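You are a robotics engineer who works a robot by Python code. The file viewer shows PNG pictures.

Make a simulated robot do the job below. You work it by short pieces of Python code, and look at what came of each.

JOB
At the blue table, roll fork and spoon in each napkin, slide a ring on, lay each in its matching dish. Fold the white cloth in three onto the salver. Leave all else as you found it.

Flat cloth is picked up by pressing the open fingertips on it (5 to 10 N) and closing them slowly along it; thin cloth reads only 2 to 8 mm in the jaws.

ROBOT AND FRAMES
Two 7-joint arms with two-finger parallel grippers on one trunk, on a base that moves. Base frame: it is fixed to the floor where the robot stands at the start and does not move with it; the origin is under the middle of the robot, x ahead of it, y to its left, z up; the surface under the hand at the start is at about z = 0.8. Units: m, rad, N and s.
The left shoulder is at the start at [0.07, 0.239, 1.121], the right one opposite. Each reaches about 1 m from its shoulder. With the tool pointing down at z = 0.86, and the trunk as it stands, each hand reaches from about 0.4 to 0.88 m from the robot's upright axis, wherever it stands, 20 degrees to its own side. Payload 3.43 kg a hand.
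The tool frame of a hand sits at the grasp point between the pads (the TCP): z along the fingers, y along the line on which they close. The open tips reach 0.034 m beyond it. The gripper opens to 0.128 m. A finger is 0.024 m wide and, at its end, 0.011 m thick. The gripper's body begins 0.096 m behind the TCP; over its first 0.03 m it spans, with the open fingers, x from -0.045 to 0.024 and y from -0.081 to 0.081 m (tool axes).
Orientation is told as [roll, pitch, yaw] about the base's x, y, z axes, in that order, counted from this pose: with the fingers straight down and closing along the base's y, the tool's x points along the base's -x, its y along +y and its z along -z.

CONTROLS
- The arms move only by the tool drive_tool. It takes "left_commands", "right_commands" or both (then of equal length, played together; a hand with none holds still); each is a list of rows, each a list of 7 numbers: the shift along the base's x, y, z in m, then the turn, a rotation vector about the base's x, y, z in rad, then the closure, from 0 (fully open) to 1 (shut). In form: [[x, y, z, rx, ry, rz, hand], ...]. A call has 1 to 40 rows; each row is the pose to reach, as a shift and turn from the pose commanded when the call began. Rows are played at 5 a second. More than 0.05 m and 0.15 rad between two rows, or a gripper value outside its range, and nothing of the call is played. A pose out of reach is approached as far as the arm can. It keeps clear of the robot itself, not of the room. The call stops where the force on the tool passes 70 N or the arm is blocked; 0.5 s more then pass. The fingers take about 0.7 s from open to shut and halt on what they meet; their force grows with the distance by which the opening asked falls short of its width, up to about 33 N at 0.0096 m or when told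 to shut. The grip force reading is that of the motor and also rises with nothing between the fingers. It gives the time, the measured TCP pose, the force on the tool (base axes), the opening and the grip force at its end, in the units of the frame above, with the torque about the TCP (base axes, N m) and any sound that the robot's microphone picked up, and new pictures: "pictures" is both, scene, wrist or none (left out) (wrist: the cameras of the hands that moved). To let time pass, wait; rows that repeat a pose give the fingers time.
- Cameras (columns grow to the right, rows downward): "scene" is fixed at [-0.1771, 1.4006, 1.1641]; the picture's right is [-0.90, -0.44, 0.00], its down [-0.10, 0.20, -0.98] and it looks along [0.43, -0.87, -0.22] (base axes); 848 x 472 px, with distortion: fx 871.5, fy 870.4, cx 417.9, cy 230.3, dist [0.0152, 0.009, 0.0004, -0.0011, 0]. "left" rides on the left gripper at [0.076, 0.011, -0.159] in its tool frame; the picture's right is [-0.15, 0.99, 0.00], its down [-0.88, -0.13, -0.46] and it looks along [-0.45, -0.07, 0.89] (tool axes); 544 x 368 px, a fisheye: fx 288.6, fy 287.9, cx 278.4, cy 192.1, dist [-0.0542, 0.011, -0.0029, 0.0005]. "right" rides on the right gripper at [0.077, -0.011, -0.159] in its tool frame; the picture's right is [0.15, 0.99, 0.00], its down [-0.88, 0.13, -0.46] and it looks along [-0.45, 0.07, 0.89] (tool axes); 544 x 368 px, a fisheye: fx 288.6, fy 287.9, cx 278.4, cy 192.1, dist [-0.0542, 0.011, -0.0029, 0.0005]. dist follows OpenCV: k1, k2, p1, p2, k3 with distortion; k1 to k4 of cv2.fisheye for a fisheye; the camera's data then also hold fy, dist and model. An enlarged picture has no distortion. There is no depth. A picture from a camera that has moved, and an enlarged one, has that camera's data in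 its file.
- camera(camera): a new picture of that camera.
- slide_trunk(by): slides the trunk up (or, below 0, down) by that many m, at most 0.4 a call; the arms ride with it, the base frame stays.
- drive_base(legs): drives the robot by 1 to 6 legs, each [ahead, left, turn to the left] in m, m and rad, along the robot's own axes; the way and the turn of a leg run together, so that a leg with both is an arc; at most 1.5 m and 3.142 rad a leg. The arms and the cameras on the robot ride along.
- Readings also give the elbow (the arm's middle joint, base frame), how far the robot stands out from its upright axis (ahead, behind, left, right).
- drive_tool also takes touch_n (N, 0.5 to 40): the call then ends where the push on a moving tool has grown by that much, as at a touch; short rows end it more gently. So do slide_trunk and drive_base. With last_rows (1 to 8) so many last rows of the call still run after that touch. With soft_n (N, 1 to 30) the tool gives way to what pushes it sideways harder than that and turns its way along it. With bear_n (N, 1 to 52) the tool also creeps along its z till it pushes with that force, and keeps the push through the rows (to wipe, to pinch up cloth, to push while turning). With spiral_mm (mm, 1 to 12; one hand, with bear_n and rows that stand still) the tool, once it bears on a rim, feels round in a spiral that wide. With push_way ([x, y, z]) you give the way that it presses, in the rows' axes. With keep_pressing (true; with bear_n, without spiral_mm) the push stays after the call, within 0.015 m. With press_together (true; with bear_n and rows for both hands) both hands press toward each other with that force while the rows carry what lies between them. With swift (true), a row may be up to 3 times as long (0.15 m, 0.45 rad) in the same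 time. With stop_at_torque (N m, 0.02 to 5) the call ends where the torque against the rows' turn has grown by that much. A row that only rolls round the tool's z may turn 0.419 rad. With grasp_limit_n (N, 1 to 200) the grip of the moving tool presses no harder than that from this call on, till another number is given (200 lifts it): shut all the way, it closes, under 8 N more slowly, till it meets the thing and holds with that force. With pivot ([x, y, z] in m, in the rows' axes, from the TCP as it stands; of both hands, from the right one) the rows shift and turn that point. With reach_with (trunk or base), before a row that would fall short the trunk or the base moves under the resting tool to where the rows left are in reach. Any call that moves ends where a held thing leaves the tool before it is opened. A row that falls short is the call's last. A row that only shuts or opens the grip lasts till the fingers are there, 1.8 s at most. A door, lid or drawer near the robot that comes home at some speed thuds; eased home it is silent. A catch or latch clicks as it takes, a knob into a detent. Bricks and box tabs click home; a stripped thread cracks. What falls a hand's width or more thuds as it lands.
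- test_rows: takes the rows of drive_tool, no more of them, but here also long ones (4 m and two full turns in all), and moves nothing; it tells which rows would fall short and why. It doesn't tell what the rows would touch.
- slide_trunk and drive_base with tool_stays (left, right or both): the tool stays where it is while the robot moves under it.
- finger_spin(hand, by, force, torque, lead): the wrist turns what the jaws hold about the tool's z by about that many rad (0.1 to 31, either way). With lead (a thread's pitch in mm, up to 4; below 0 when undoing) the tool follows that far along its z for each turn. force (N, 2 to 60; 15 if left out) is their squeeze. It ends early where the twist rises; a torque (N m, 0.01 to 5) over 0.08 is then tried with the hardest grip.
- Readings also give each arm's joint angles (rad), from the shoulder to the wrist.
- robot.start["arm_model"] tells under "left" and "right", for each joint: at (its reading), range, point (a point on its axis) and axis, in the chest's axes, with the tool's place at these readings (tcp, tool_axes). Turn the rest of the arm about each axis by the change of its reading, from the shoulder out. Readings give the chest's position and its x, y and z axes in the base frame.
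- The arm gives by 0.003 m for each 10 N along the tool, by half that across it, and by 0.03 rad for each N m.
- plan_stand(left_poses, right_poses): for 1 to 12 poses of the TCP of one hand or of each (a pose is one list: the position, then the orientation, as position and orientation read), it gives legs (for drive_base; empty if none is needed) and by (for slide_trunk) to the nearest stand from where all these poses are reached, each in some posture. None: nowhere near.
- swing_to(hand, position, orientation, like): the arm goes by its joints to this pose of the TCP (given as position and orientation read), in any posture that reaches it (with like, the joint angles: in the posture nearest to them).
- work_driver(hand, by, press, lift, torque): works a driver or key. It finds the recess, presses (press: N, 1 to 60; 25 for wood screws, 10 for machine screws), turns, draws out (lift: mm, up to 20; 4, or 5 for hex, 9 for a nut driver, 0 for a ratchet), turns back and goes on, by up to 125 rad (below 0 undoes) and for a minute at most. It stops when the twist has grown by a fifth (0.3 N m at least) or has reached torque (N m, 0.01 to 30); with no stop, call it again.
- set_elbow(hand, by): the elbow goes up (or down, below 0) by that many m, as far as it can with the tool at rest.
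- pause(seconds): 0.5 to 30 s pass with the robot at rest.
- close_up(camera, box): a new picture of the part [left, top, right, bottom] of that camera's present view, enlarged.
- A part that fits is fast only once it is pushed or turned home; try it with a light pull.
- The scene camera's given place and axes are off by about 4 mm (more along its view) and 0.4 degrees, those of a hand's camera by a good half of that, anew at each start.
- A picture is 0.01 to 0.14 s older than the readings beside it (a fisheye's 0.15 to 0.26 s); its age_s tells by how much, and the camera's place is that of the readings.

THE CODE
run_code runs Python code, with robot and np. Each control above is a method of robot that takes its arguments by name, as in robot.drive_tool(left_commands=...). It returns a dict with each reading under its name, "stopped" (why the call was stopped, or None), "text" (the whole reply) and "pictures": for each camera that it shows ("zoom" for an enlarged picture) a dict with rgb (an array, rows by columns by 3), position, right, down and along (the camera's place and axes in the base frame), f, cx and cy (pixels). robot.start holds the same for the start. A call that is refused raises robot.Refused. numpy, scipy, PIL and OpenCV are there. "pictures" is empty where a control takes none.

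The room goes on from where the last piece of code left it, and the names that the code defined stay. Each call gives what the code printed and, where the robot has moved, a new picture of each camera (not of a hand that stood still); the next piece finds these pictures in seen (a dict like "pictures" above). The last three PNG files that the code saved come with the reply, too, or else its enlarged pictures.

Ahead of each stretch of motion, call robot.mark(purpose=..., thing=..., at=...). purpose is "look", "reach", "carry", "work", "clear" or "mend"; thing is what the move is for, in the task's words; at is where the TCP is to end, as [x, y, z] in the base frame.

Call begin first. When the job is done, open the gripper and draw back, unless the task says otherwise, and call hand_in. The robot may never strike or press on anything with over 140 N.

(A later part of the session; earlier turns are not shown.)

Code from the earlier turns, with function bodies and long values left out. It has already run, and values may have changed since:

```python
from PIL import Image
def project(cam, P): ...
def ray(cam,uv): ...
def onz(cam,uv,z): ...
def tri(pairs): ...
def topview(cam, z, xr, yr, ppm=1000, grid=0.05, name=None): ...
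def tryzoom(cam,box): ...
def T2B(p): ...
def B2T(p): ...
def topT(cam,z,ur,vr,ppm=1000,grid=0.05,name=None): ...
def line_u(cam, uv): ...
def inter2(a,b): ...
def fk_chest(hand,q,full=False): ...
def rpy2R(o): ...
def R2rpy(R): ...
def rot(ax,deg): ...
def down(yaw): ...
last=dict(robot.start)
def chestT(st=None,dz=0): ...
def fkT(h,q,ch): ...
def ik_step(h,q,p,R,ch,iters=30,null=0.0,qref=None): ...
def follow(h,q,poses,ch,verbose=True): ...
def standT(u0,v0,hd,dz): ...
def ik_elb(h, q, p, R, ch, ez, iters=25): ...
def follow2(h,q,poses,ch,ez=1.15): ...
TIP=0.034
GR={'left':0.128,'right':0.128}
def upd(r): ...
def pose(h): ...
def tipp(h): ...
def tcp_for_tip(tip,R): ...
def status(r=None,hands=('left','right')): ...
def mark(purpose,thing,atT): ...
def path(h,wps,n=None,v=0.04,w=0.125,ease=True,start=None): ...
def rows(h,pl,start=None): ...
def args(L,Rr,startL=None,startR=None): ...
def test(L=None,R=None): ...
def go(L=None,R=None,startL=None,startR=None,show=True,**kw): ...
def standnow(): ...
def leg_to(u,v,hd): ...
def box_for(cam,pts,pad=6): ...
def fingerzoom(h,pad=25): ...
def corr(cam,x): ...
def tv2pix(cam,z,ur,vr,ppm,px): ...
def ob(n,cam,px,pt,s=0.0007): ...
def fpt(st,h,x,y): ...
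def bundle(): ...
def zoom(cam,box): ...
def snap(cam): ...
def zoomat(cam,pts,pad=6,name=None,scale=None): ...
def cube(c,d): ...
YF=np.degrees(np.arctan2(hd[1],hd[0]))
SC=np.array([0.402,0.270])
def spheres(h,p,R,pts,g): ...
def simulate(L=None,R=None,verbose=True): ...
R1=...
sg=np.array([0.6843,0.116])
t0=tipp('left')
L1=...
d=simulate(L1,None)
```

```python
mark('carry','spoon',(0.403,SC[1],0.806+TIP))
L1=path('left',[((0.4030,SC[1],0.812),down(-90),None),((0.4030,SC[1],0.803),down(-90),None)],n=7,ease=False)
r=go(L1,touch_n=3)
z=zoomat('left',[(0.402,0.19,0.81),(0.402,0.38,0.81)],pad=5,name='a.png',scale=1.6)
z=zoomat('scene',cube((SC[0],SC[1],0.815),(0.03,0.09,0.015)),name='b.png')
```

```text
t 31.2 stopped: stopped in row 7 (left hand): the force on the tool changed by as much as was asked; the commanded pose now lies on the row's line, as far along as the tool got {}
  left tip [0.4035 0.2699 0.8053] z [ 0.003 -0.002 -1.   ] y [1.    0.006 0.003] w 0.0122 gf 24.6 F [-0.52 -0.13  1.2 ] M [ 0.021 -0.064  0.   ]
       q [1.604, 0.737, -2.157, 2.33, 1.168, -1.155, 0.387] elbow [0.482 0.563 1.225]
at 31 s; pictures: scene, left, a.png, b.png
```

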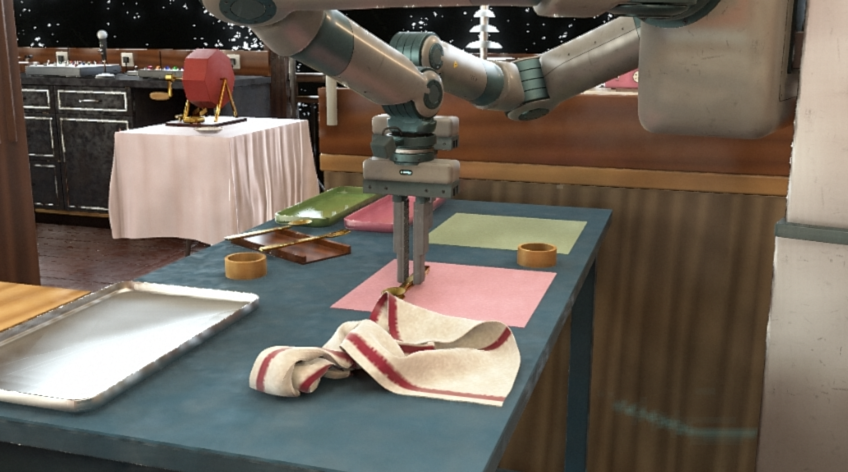

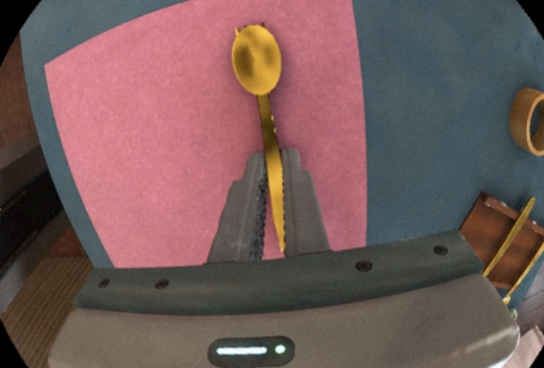

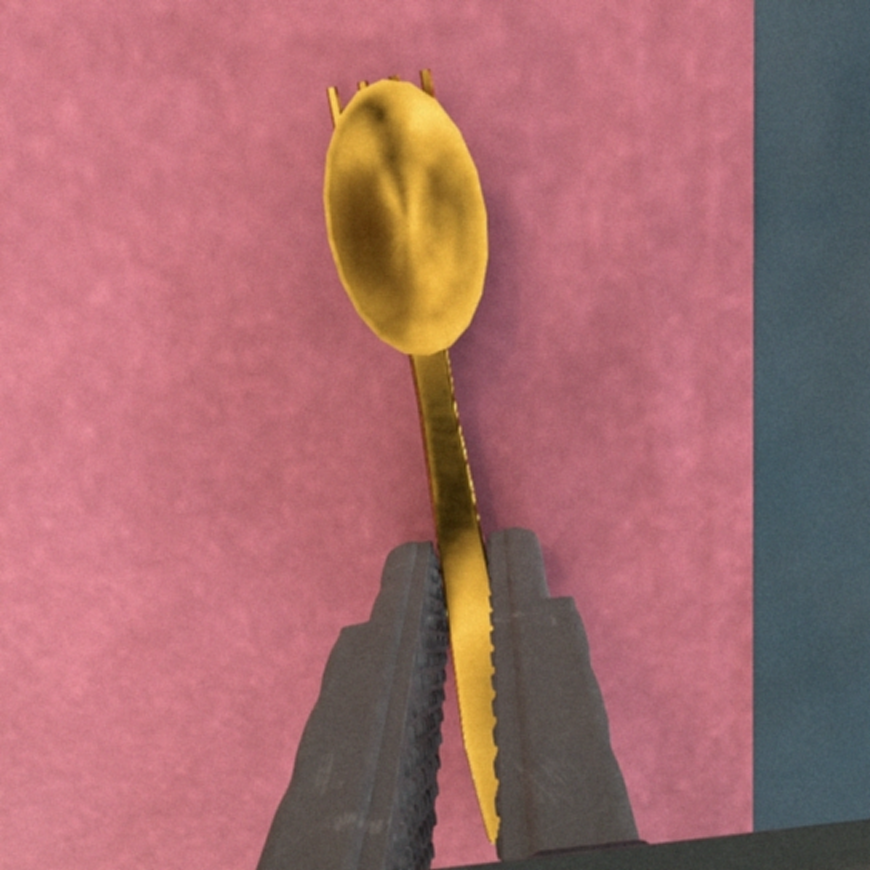

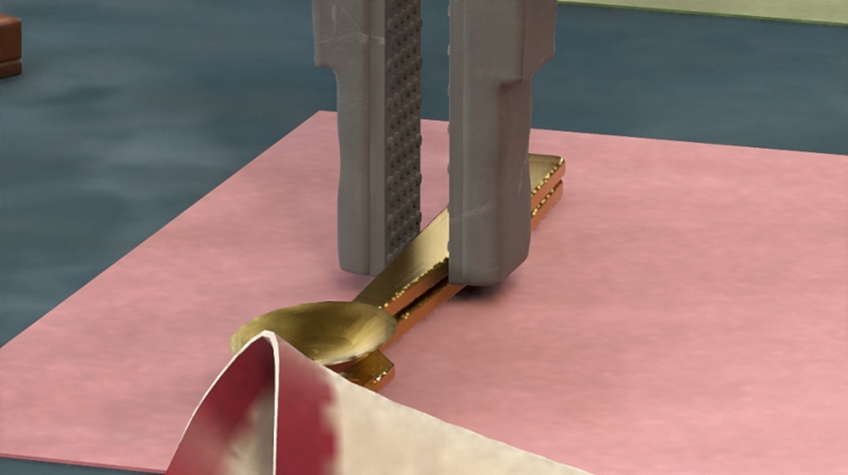

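```python
def hold(pl,gs): return pl+[(pl[-1][0],pl[-1][1],g) for g in gs]
def lin(h,items,start=None):
    # explicit rows: (tip, R, opening)
    out=[]; p,R=start if start is not None else pose(h); t=p+R[:,2]*TIP; g=GR[h]
    for it in items:
        if it[0] is not None: t=np.array(it[0],float)
        if it[1] is not None: R=it[1]
        if it[2] is not None: g=it[2]
        out.append((t-R[:,2]*TIP,R,g))
    return out
D=down(-90); u0=0.4028; u1=0.385
L1=lin('left',[((u0,0.27,0.8055),D,0.020),(None,None,0.021),((u0,0.27,0.8035),None,None),((u0,0.27,0.8022),None,None),(None,None,0.021),(None,None,0.0),(None,None,0.0),
   ((u0-0.001,0.27,0.805),None,None),((u0-0.007,0.27,0.807),None,None),((u1+0.004,0.27,0.807),None,None),((u1,0.27,0.805),None,None),((u1,0.27,0.8024),None,None)])
mark('carry','fork and spoon',(u1,0.27,0.8024+TIP))
r=go(L1,grasp_limit_n=20)
z=zoomat('left',[(0.385,0.19,0.81),(0.385,0.38,0.81)],pad=5,name='a.png',scale=1.6)
z=zoomat('scene',cube((u1,SC[1],0.815),(0.03,0.09,0.015)),name='b.png')
```

```text
t 34.7 stopped: None {}
  left tip [0.3846 0.2696 0.8023] z [-0.003  0.003 -1.   ] y [ 1.    -0.005 -0.003] w 0.0126 gf 19.3 F [ 0.13  0.18 -1.1 ] M [-0.018  0.013  0.   ]
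       q [1.581, 0.723, -2.157, 2.368, 1.14, -1.176, 0.436] elbow [0.484 0.557 1.218]
at 35 s; pictures: scene, left, a.png, b.png
```

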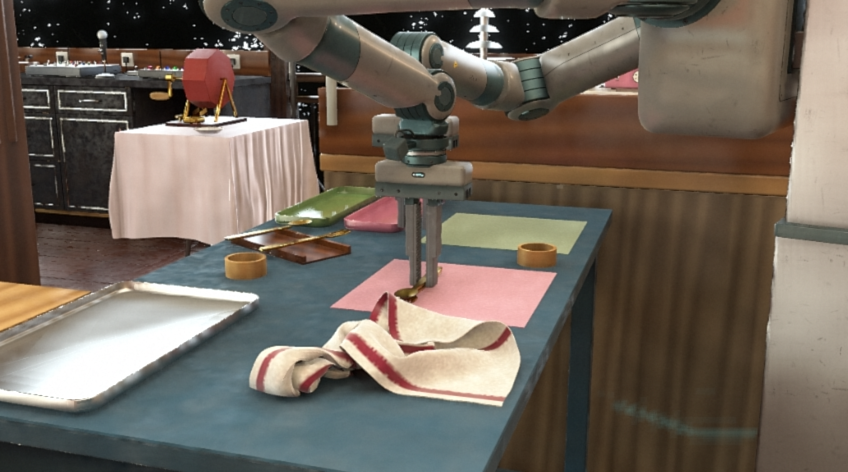

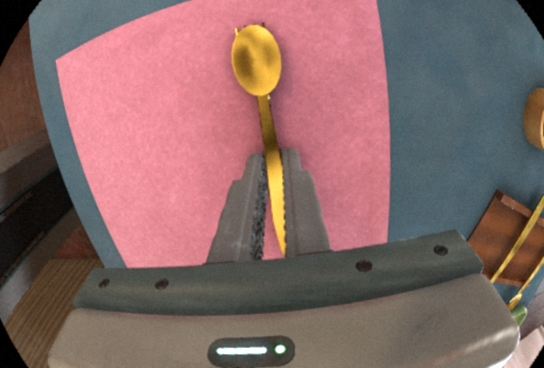

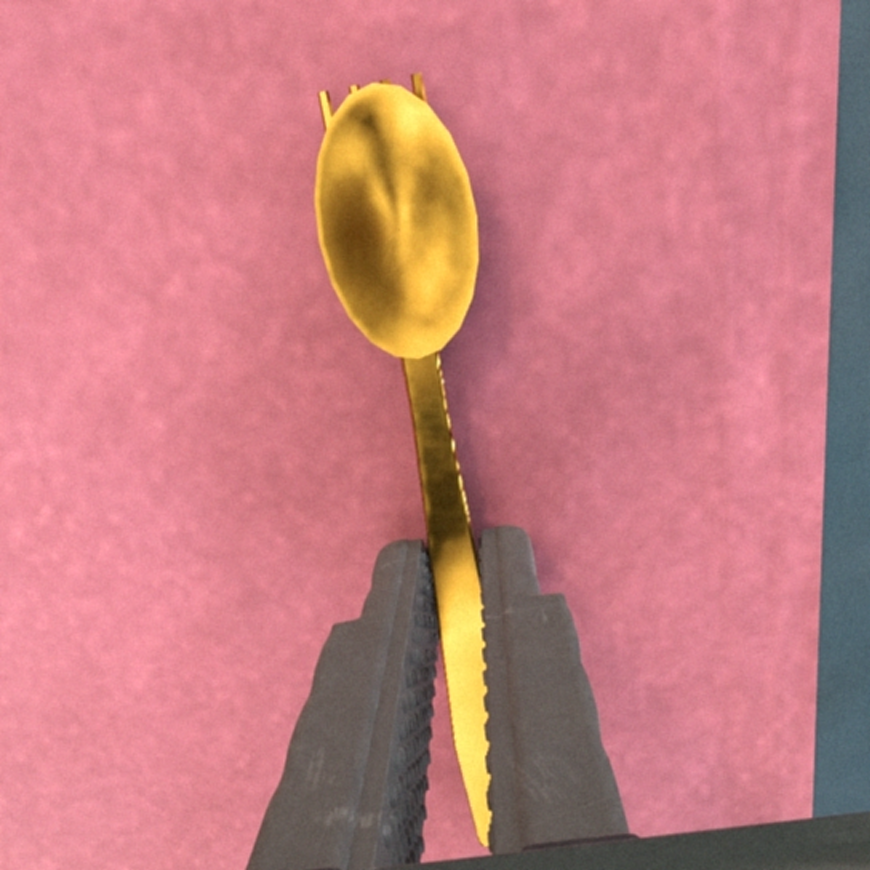

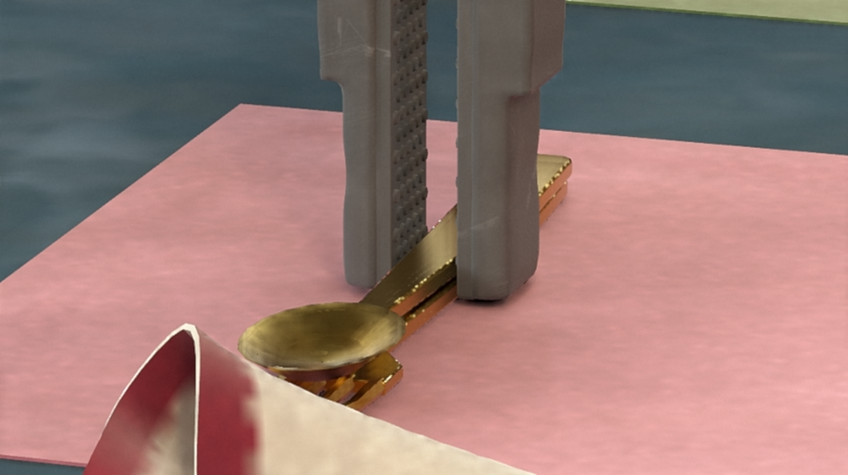

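```python
t0=tipp('left')
VL,VR=0.319,0.205; UP=0.448; G0=0.032
L1=path('left',[((t0[0],t0[1],0.8026),None,0.024,2),((t0[0]+0.001,t0[1]+0.002,0.825),None,G0,1.5),((0.43,0.31,0.832),None,G0),((UP,VL,0.815),D,G0,1.5),((UP,VL,0.806),D,G0,1)],v=0.03)
R1=path('right',[((0.447,0.14,0.845),None,G0,4),((UP,VR-0.004,0.82),down(90),G0,3),((UP,VR,0.806),down(90),G0,1)],n=len(L1))
d=simulate(L1,R1); test(L1,R1)
if min(d)>0.012:
    mark('reach','pink napkin',(UP,VL,0.801+TIP))
    r=go(L1,R1)
    z=zoomat('left',cube((UP,VL,0.805),(0.05,0.05,0.005)),pad=5,name='a.png')
    z=zoomat('scene',cube((0.42,0.27,0.815),(0.06,0.12,0.015)),name='b.png')
    z=zoomat('right',cube((UP,VR,0.805),(0.05,0.05,0.005)),pad=5,name='c.png')
```

```text
arm-arm min 0.014 at row 9, end 0.014; counter 0.114; lowest link z {'left': np.float64(0.916), 'right': np.float64(0.92)}
   left [ 1.55  0.92 -2.06  2.24  1.23 -1.19  0.1 ] elbow [0.45 0.63 1.21]
   right [ 1.01 -0.08 -1.35  1.6  -2.14  1.81  2.83] elbow [ 0.32 -0.1   1.01]
TEST 10 10 every row is in reach
t 37.3 stopped: None {}
  left tip [0.4479 0.3197 0.8057] z [-0.002  0.003 -1.   ] y [ 1.    -0.005 -0.002] w 0.0307 gf 0.1 F [-0.15  0.33  0.1 ] M [-0.057 -0.042  0.   ]
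       q [1.635, 0.883, -2.164, 2.25, 1.237, -1.134, 0.133] elbow [0.454 0.619 1.232]
  right tip [0.4477 0.2048 0.8062] z [-0.002 -0.    -1.   ] y [-1.    -0.007  0.002] w 0.0322 gf 0.0 F [ 0.47 -0.27  0.9 ] M [0.036 0.106 0.01 ]
       q [1.08, -0.056, -1.428, 1.621, -2.063, 1.747, 2.883] elbow [ 0.332 -0.112  1.035]
at 37 s; pictures: scene, right, left, a.png, b.png, c.png
```

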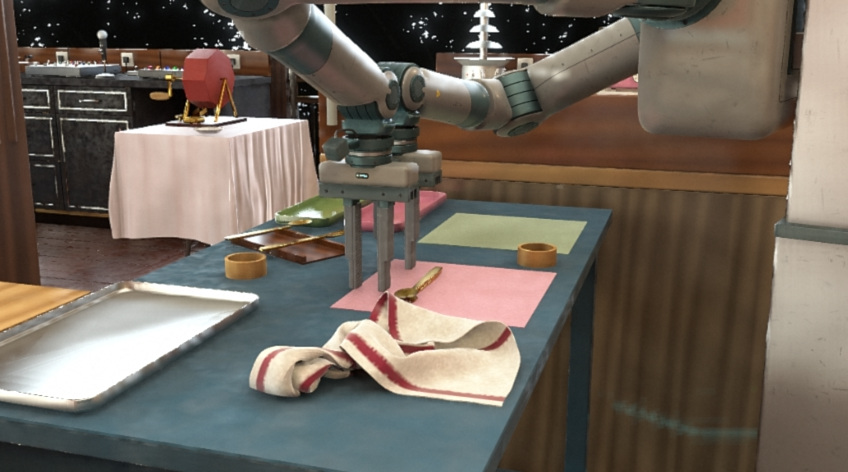

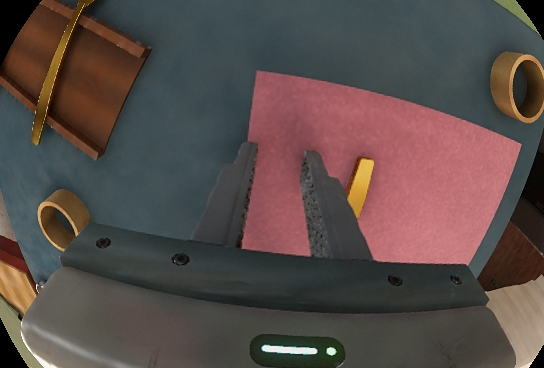

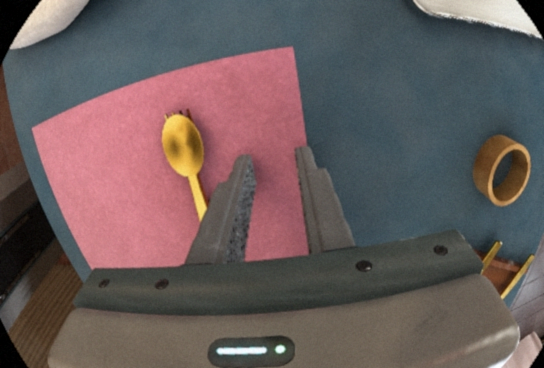

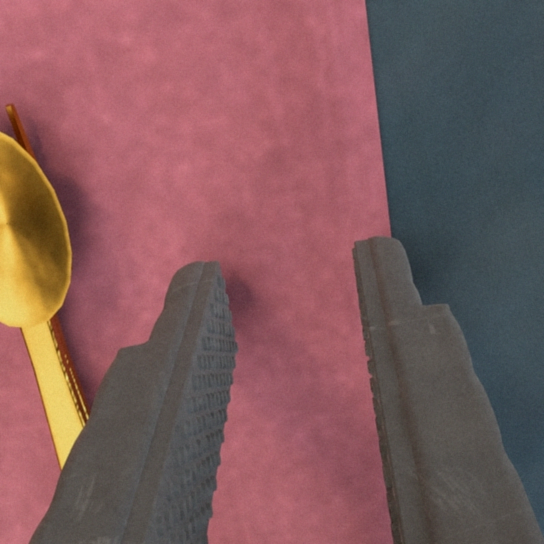

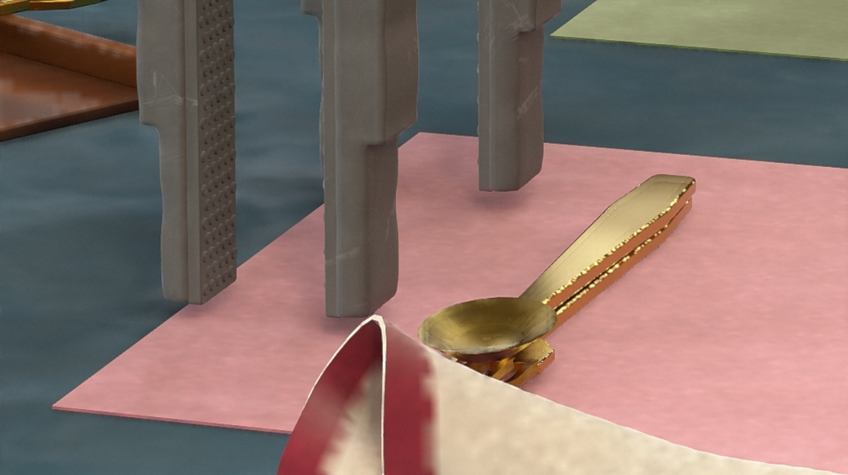

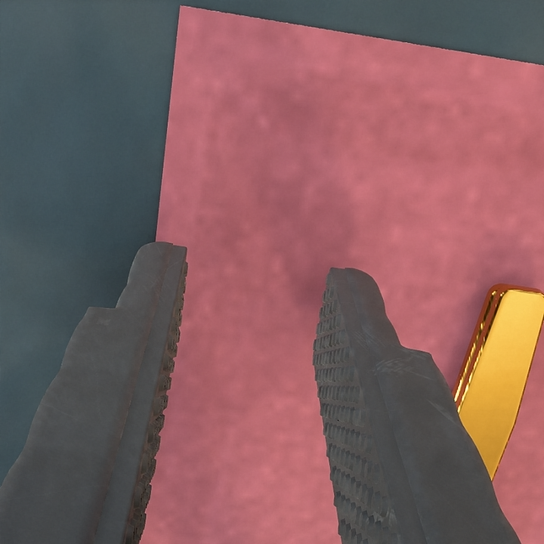

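```python
def pinch_rows(h,R,u,v,g0,shift,zt=0.8005,n=8):
    it=[((u,v,zt+0.002),R,g0),((u,v,zt),None,None),(None,None,None),(None,None,None),(None,None,None)]
    for i in range(1,n+1):
        f=i/n; it.append(((u+shift[0]*f,v+shift[1]*f,zt),None,g0*(1-f)))
    return lin(h,it)
L1=pinch_rows('left',D,UP,VL,G0,(-0.014,0)); R1=pinch_rows('right',down(90),UP,VR,G0,(-0.014,0))
mark('work','pink napkin',(UP-0.014,VL,0.801+TIP))
r=go(L1,R1,bear_n=7,grasp_limit_n=20)
def look3(c,d=(0.06,0.13,0.02),cl=None,cr=None,dl=(0.05,0.05,0.005)):
    Z={}
    Z['left']=zoomat('left',cube(cl if cl is not None else tipp('left'),dl),pad=5,name='a.png')
    Z['scene']=zoomat('scene',cube(c,d),name='b.png')
    Z['right']=zoomat('right',cube(cr if cr is not None else tipp('right'),dl),pad=5,name='c.png')
    return Z
Z=look3((0.42,0.27,0.815))
```

```text
t 40.6 stopped: None {}
  left tip [0.4351 0.3181 0.8017] z [ 0.007 -0.004 -1.   ] y [1.    0.003 0.007] w 0.0019 gf 20.3 F [2.66 0.22 6.6 ] M [0.009 0.059 0.   ]
       q [1.611, 0.887, -2.161, 2.285, 1.189, -1.141, 0.187] elbow [0.453 0.62  1.225]
  right tip [0.4354 0.2057 0.8009] z [ 0.007 -0.002 -1.   ] y [-1.     0.002 -0.007] w 0.0019 gf 20.1 F [ 2.32 -0.74  7.5 ] M [0.    0.071 0.02 ]
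       q [1.063, -0.051, -1.44, 1.658, -2.082, 1.751, 2.92] elbow [ 0.328 -0.114  1.028]
at 41 s; pictures: scene, right, left, a.png, b.png, c.png
```

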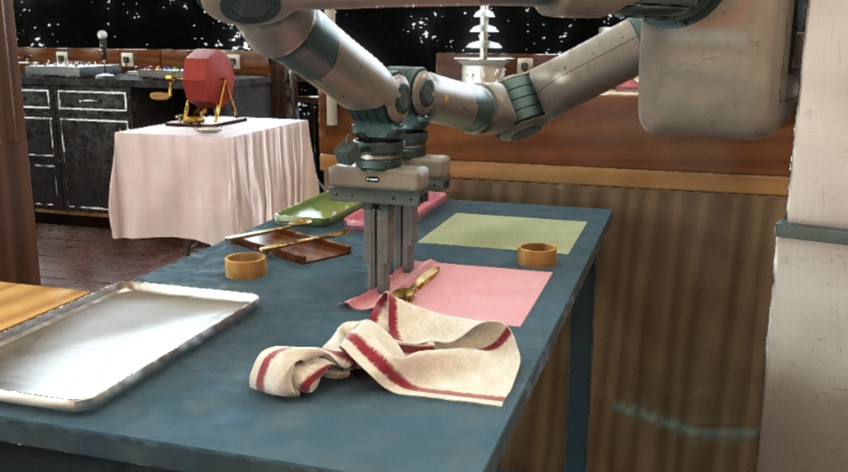

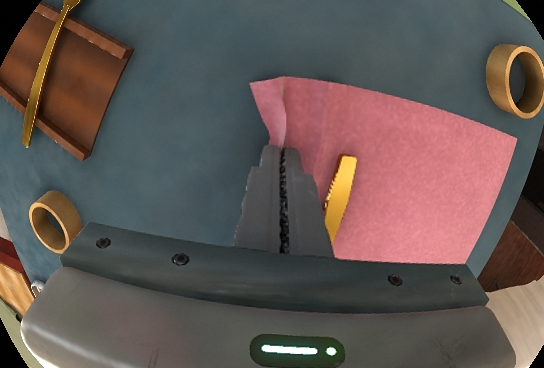

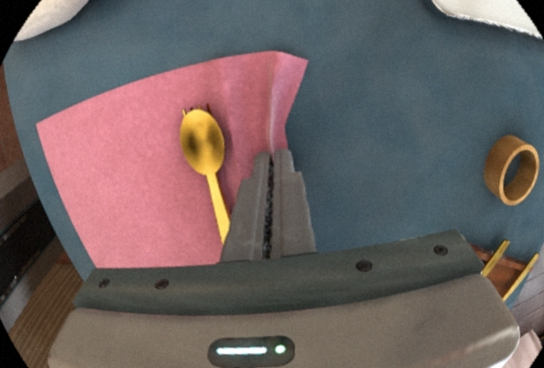

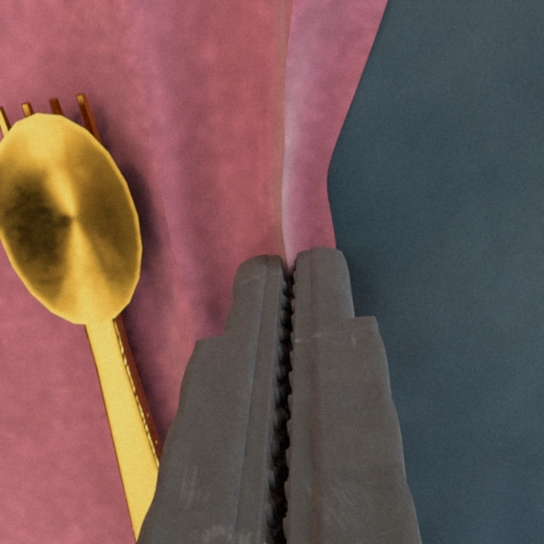

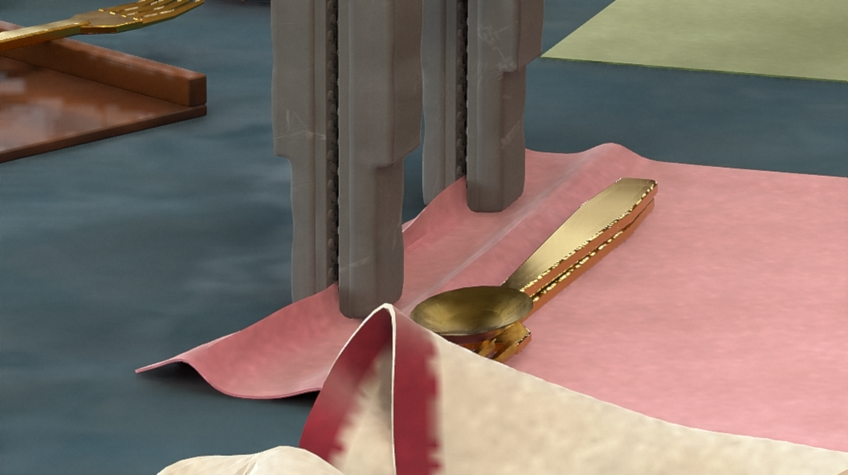

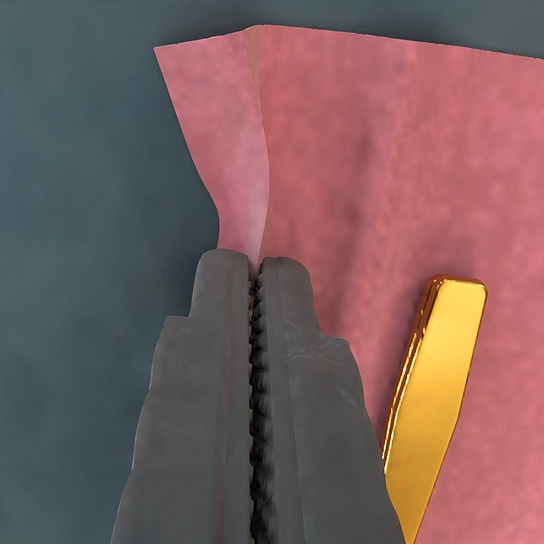

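```python
def widezoom(cam):
    return zoom(cam,[130,20,410,300])
zl=zoom('left',[20,30,330,270]); zr=zoom('right',[230,50,530,270])
a=topT(zl,0.801,(0.19,0.50),(0.25,0.43),2500,grid=0.02)
b=topT(zr,0.801,(0.19,0.50),(0.11,0.29),2500,grid=0.02)
Image.fromarray(np.hstack([a,b])).save('a.png')
print(B2T(onz(Z['left'],[(70,217),(100,322)],0.812)),B2T(onz(Z['right'],[(461,278)],0.811)))
```

```text
[[0.39   0.3485 0.812 ]
 [0.3902 0.3234 0.812 ]] [[0.3902 0.1896 0.811 ]]
at 41 s; pictures: a.png
```

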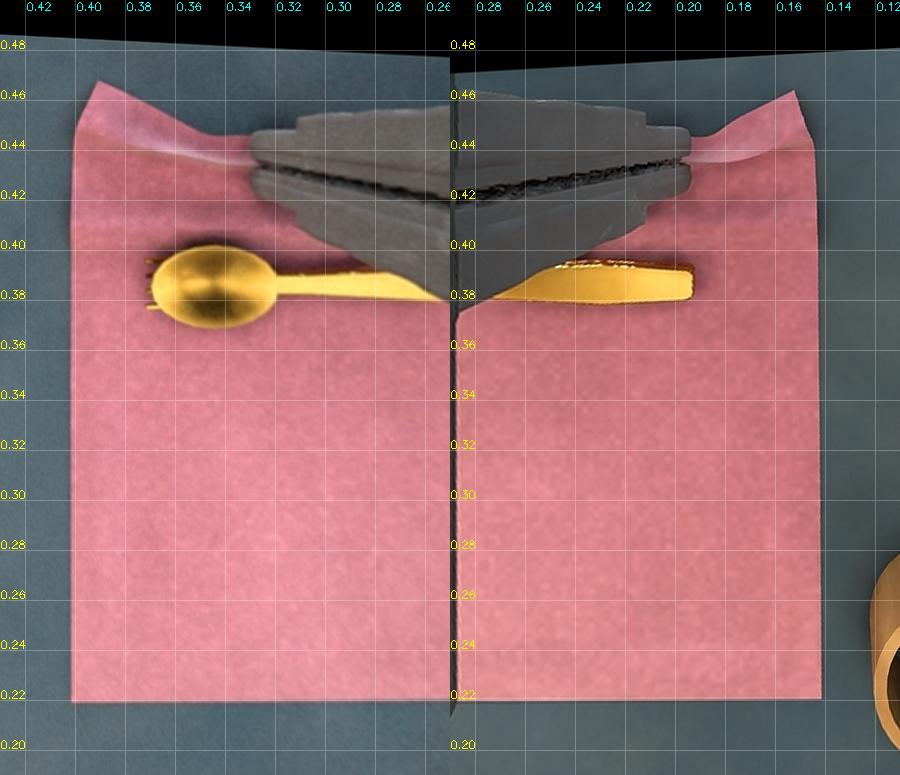

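```python
DL,DR=down(-90),down(90)
L1=path('left',[((0.432,VL,0.815),DL,None),((0.420,VL,0.830),None,None),((0.400,VL,0.836),None,None),((0.384,VL,0.829),None,None),((0.378,VL,0.820),None,None)],n=10)
R1=path('right',[((0.432,VR,0.815),DR,None),((0.420,VR,0.830),None,None),((0.398,VR,0.836),None,None),((0.380,VR,0.828),None,None),((0.371,VR,0.816),None,None)],n=10)
mark('work','pink napkin',(0.378,VL,0.82+TIP))
r=go(L1,R1)
Z=look3((0.39,0.27,0.82))
```

```text
t 43.1 stopped: None {}
  left tip [0.3768 0.3195 0.8178] z [ 0.002 -0.005 -1.   ] y [1.    0.003 0.002] w 0.0019 gf 19.8 F [-0.05 -3.13  0.7 ] M [-0.066  0.03   0.   ]
       q [1.592, 0.89, -2.154, 2.457, 1.112, -1.213, 0.36] elbow [0.452 0.622 1.221]
  right tip [0.3694 0.2051 0.8137] z [-0.007  0.007 -1.   ] y [-1.     0.002  0.007] w 0.0019 gf 19.6 F [0.63 2.94 0.6 ] M [0.129 0.052 0.02 ]
       q [0.925, -0.037, -1.354, 1.868, -2.155, 1.932, 3.014] elbow [ 0.299 -0.112  0.981]
at 43 s; pictures: scene, right, left, a.png, b.png, c.png
```

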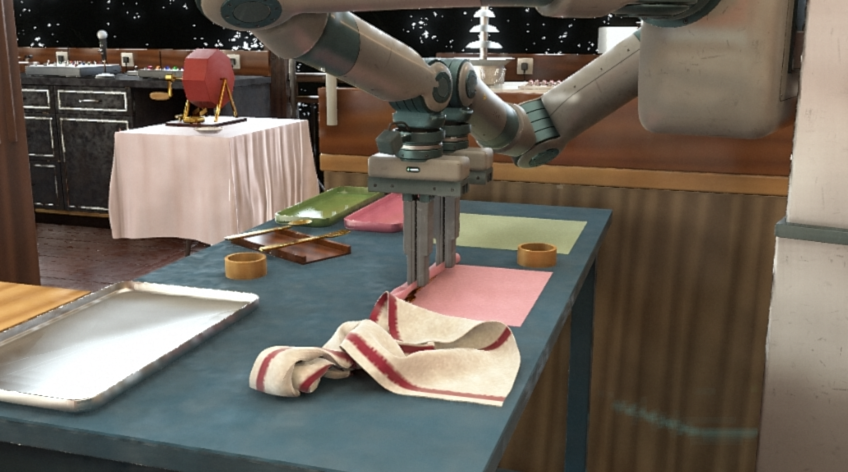

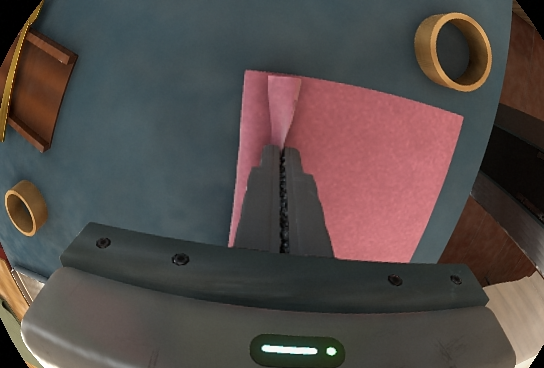

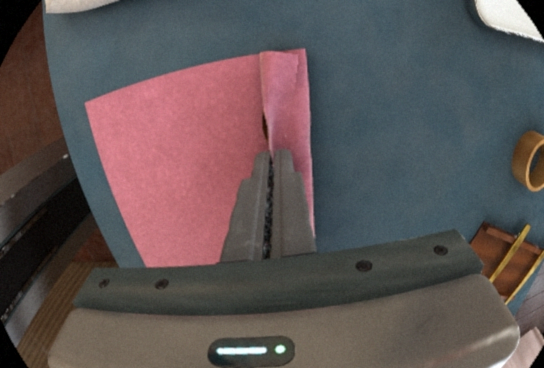

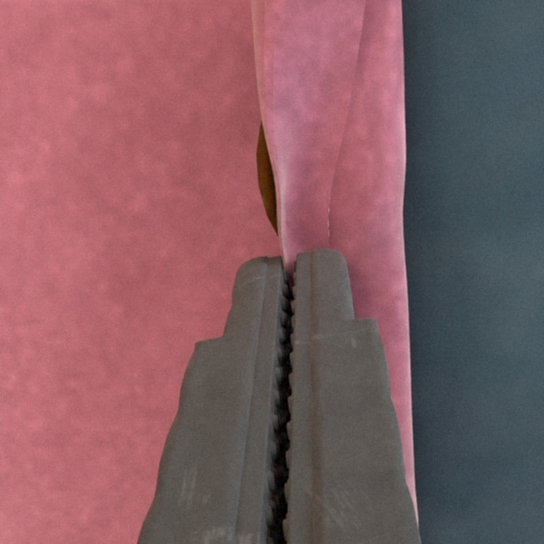

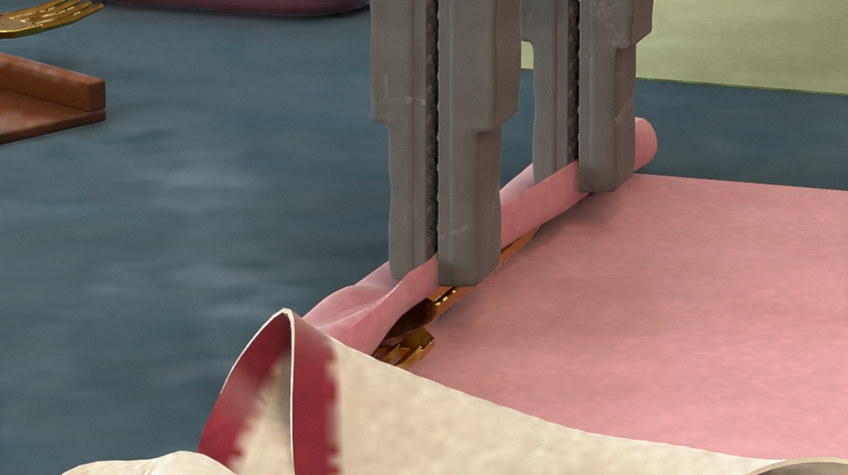

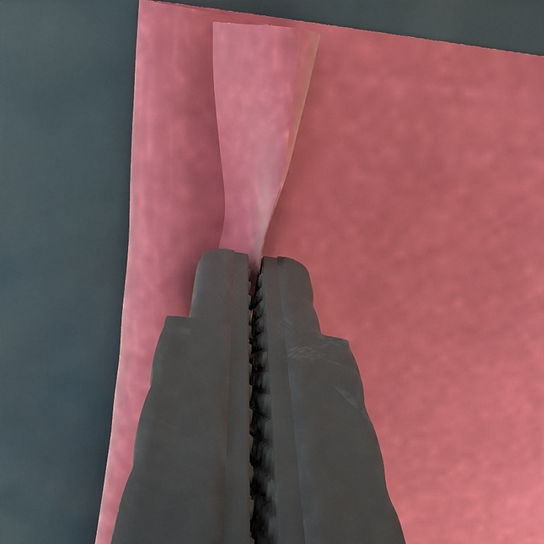

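```python
def sweep(h,R,v,r0,z0,z1):
    it=[]
    for dr,g,z in ((0,0.010,z0),(0.002,0.022,z0),(0.007,0.034,z0),(0.014,0.044,z0-0.001),(0.022,0.048,(z0+z1)/2),(0.028,0.048,z1),(0.031,0.048,z1)):
        it.append(((r0-dr-g/2,v,z),R,g))
    return lin(h,it)
L1=sweep('left',DL,VL-0.001,0.378,0.8185,0.810); R1=sweep('right',DR,VR+0.001,0.371,0.816,0.809)
test(L1,R1)
mark('work','pink napkin',(0.323,VL,0.81+TIP))
r=go(L1,R1)
Z=look3((0.37,0.27,0.82),cl=(0.37,0.35,0.81),cr=(0.37,0.18,0.81),dl=(0.06,0.06,0.005))
```

```text
TEST 7 7 left hand would fall short: row 4, 5, 6, 7 (row 4: joint 4 at its end (1 is at the shoulder); short by 0.007 m and 0.0 rad; the last pose is in reach with the trunk moved by 0.05 m; with reach_with the robot looks for a place from which the rows are in reach)
right hand would fall short: row 3, 4, 5, 6, 7 (row 3: joint 6, 7 at its end (1 is at the shoulder); short by 0.005 m and 0.0 rad; another posture of the arm reaches the last pose; with reach_with the robot looks for a place from which the rows are in reach)
t 44.3 stopped: None {}
  left tip [0.3543 0.3183 0.8179] z [-0.002  0.002 -1.   ] y [ 1.    -0.003 -0.002] w 0.034 gf 0.0 F [ 0.23  0.17 -0.5 ] M [-0.017  0.023  0.01 ]
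       q [1.569, 0.867, -2.155, 2.51, 1.079, -1.243, 0.431] elbow [0.457 0.613 1.214]
  right tip [0.3524 0.2048 0.8151] z [-0.    -0.002 -1.   ] y [-1.     0.002  0.   ] w 0.034 gf 0.0 F [ 0.69 -0.1  -0.1 ] M [0.022 0.148 0.03 ]
       q [0.86, -0.049, -1.321, 1.92, -2.211, 2.012, 3.019] elbow [ 0.284 -0.102  0.961]
at 44 s; pictures: scene, right, left, a.png, b.png, c.png
```

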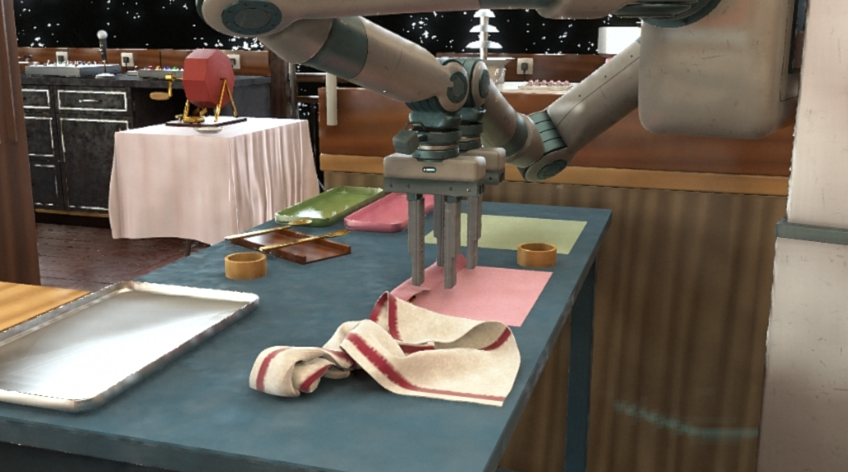

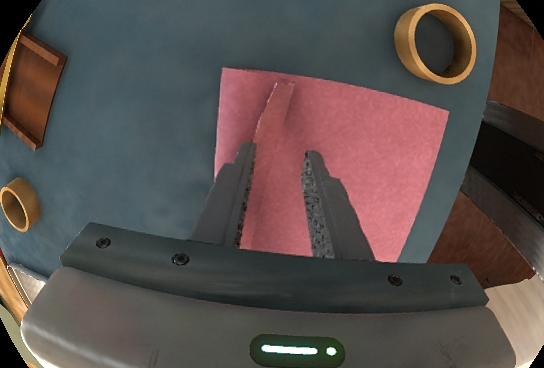

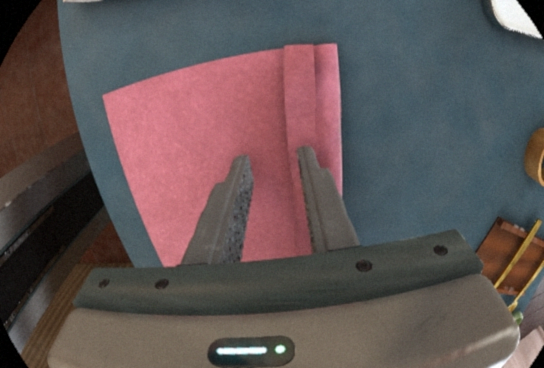

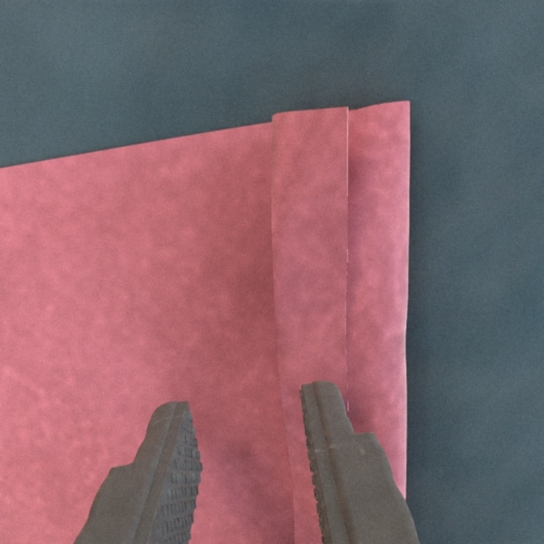

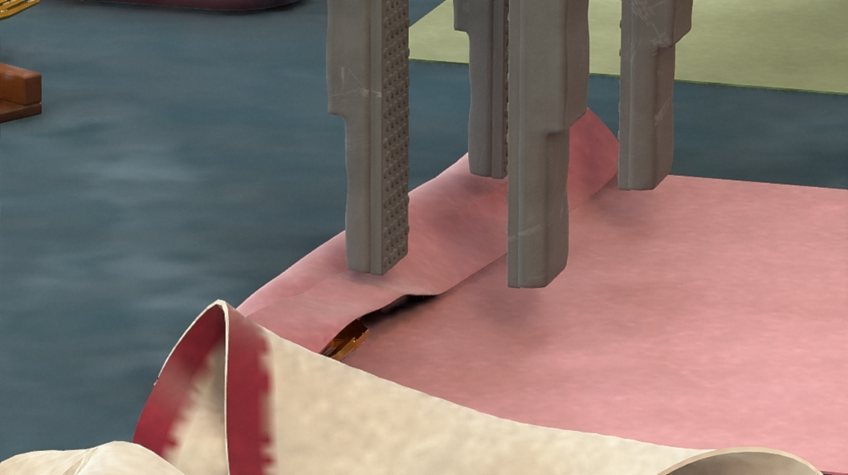

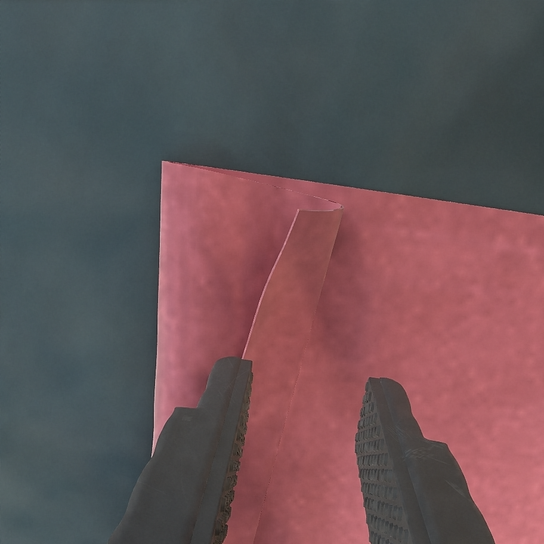

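```python
zl=zoom('left',[230,30,380,260]); zr=zoom('right',[190,50,340,260])
a=topT(zl,0.812,(0.32,0.44),(0.24,0.42),3000,grid=0.01)
b=topT(zr,0.808,(0.32,0.44),(0.13,0.29),3000,grid=0.01)
Image.fromarray(np.hstack([a,b])).save('a.png')
z=zoomat('scene',cube((0.385,0.36,0.81),(0.025,0.04,0.012)),name='b.png')
z=zoomat('left',cube((0.385,0.39,0.81),(0.03,0.02,0.01)),name='c.png')
```

```text
at 44 s; pictures: a.png, b.png, c.png
```

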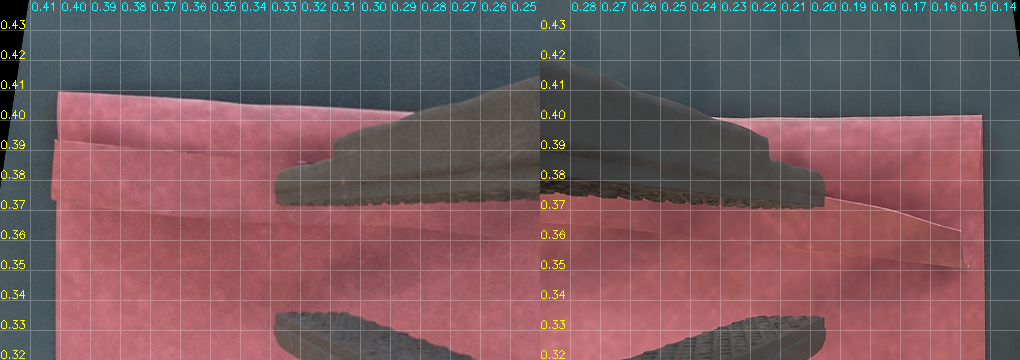

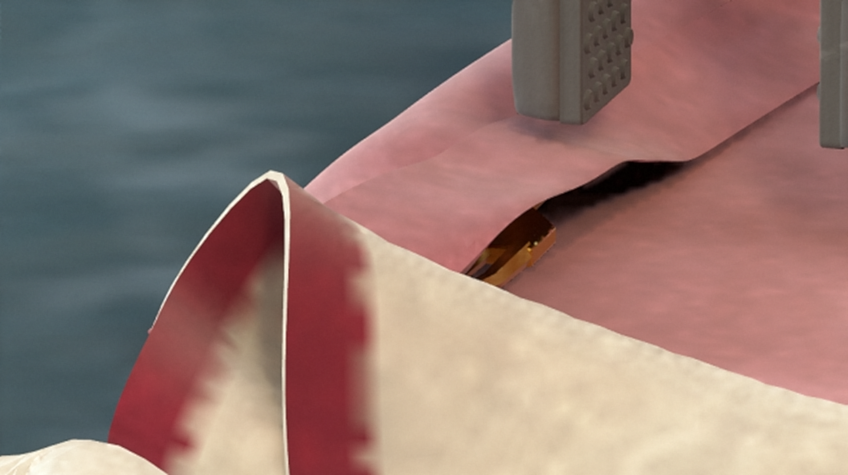

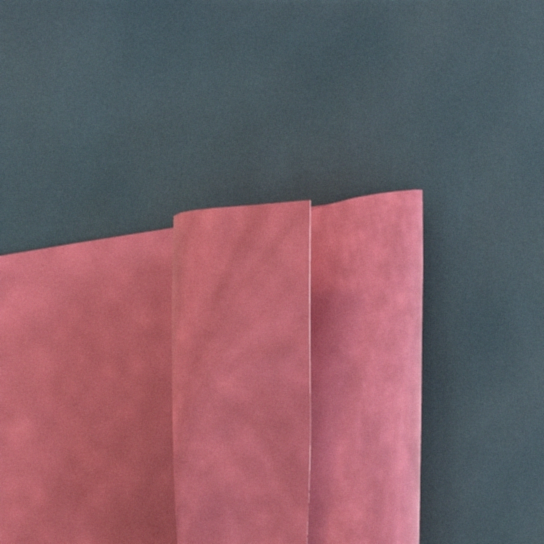

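```python
zs=zoomat('scene',cube((0.385,0.36,0.81),(0.025,0.04,0.012)))
print(B2T(onz(zs,[(555,232)],0.8035)))
W=np.array([0.50,0.29,0.975])     # where the left fingertips will hold the bundle for winding
def HR(spin): return rot('v',-spin)@rot('u',90)@down(90)
ch=chestT()
print('--- right');
q=follow('right',last['right_joint angles'],[('up',tcp_for_tip((0.40,0.18,0.87),rot('u',20)@DR),rot('u',20)@DR),('60',tcp_for_tip((0.48,0.14,0.96),rot('u',60)@DR),rot('u',60)@DR),('pre',tcp_for_tip((0.50,0.13,0.98),HR(0)),HR(0)),('in',tcp_for_tip((0.50,0.255,0.98),HR(0)),HR(0)),
  ('90',tcp_for_tip((0.50,0.255,0.98),HR(0)),HR(90)),('180',tcp_for_tip((0.50,0.255,0.98),HR(0)),HR(180)),('90',tcp_for_tip((0.50,0.255,0.98),HR(0)),HR(90)),('0',tcp_for_tip((0.50,0.255,0.98),HR(0)),HR(0))],ch)
print('--- left')
q=follow('left',last['left_joint angles'],[('grasp',tcp_for_tip((0.39,0.29,0.803),DL),DL),('lift',tcp_for_tip((0.43,0.29,0.90),DL),DL),('W',tcp_for_tip(W,DL),DL)],ch)
```

```text
[[0.3758 0.3323 0.8035]]
--- right
up             [ 0.84  0.11 -1.04  1.97 -2.07  1.82  2.81] err 0.000 elbow [ 0.26 -0.17  0.96] wrist [0.4  0.09 1.12]
60             [ 0.7   0.23 -0.61  1.75 -1.62  1.5   2.33] err 0.000 elbow [ 0.21 -0.22  0.93] wrist [ 0.48 -0.09  1.09]
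pre            [ 0.55  0.14 -0.41  1.5  -1.28  1.43  1.95] err 0.000 elbow [ 0.18 -0.18  0.88] wrist [ 0.5  -0.14  0.98]
in             [ 0.53 -0.01 -0.55  1.52 -1.42  1.27  1.99] err 0.000 elbow [ 0.19 -0.11  0.88] wrist [ 0.5  -0.02  0.98]
90             [ 0.53 -0.01 -0.55  1.52 -1.42  1.27  0.42] err 0.000 elbow [ 0.19 -0.11  0.88] wrist [ 0.5  -0.02  0.98]
180            [ 0.53 -0.01 -0.55  1.52 -1.42  1.27 -1.15] err 0.000 elbow [ 0.19 -0.11  0.88] wrist [ 0.5  -0.02  0.98]
90             [ 0.59  0.07 -0.68  1.52 -1.3   1.15  0.39] err 0.000 elbow [ 0.2  -0.14  0.89] wrist [ 0.5  -0.02  0.98]
0              [ 0.68  0.17 -0.87  1.52 -1.13  1.    1.9 ] err 0.000 elbow [ 0.22 -0.19  0.91] wrist [ 0.5  -0.02  0.98]
--- left
grasp          [ 1.54  0.81 -2.11  2.36  1.14 -1.2   0.35] err 0.000 elbow [0.47 0.59 1.21] wrist [0.39 0.29 1.07]
lift           [ 1.75  0.87 -2.01  2.35  1.44 -1.27  0.18] err 0.000 elbow [0.46 0.61 1.27] wrist [0.43 0.29 1.17]
W              [ 1.88  0.88 -1.94  2.15  1.67 -1.36 -0.07] err 0.000 elbow [0.45 0.62 1.31] wrist [0.5  0.29 1.24]
at 44 s; pictures: 118_zoom.png
```

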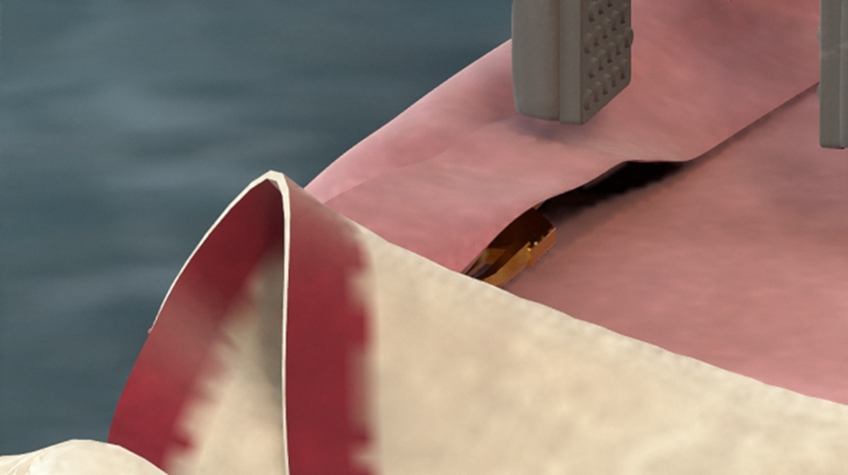

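```python
UB,VB=0.3885,0.289
L1=path('left',[((0.362,0.314,0.828),DL,0.05,1.5),((0.384,VB+0.003,0.828),None,0.072,2.5),((UB-0.001,VB,0.815),None,0.074,1.5),((UB-0.001,VB,0.8028),None,0.074,2)],n=10)
L1=L1+lin('left',[((UB-0.001+0.001*i/6,VB,0.8028),DL,g) for i,g in enumerate((0.064,0.054,0.044,0.034,0.024,0.014,0.0))])
R1=path('right',[((0.362,0.200,0.83),DR,0.04,1.5),((0.41,0.15,0.88),rot('u',22)@DR,0.05),((0.47,0.125,0.94),rot('u',50)@DR,0.055)],n=12)
d=simulate(L1,R1); tr=test(L1,R1)
if min(d)>0.005 and 'every row' in tr['text']:
    mark('reach','pink napkin with fork and spoon',(UB,VB,0.8028+TIP))
    r=go(L1,R1,grasp_limit_n=25)
    Z=look3((0.385,0.27,0.82),cl=(0.385,0.34,0.81),cr=(0.385,0.24,0.81),dl=(0.05,0.07,0.005))
```

```text
arm-arm min 0.013 at row 0, end 0.115; counter 0.062; lowest link z {'left': np.float64(0.917), 'right': np.float64(0.882)}
   left [ 1.45  0.84 -1.99  2.37  1.13 -1.28  0.32] elbow [0.46 0.6  1.18]
   right [ 0.76  0.28 -0.7   1.81 -1.69  1.54  2.41] elbow [ 0.22 -0.24  0.95]
TEST 17 12 every row is in reach
t 49.1 stopped: None {}
  left tip [0.3885 0.2891 0.803 ] z [-0.005  0.004 -1.   ] y [ 1.     0.003 -0.005] w 0.0137 gf 21.4 F [ 0.16  0.38 -0.3 ] M [-0.048  0.017  0.   ]
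       q [1.553, 0.794, -2.136, 2.372, 1.127, -1.192, 0.379] elbow [0.471 0.586 1.213]
  right tip [0.4703 0.1253 0.9396] z [ 0.003  0.766 -0.643] y [-1.     0.001 -0.004] w 0.0551 gf 0.0 F [ 0.68 -0.91  0.4 ] M [-0.001  0.061  0.16 ]
       q [0.773, 0.304, -0.737, 1.822, -1.674, 1.497, 2.417] elbow [ 0.219 -0.25   0.955]
at 49 s; pictures: scene, right, left, a.png, b.png, c.png
```

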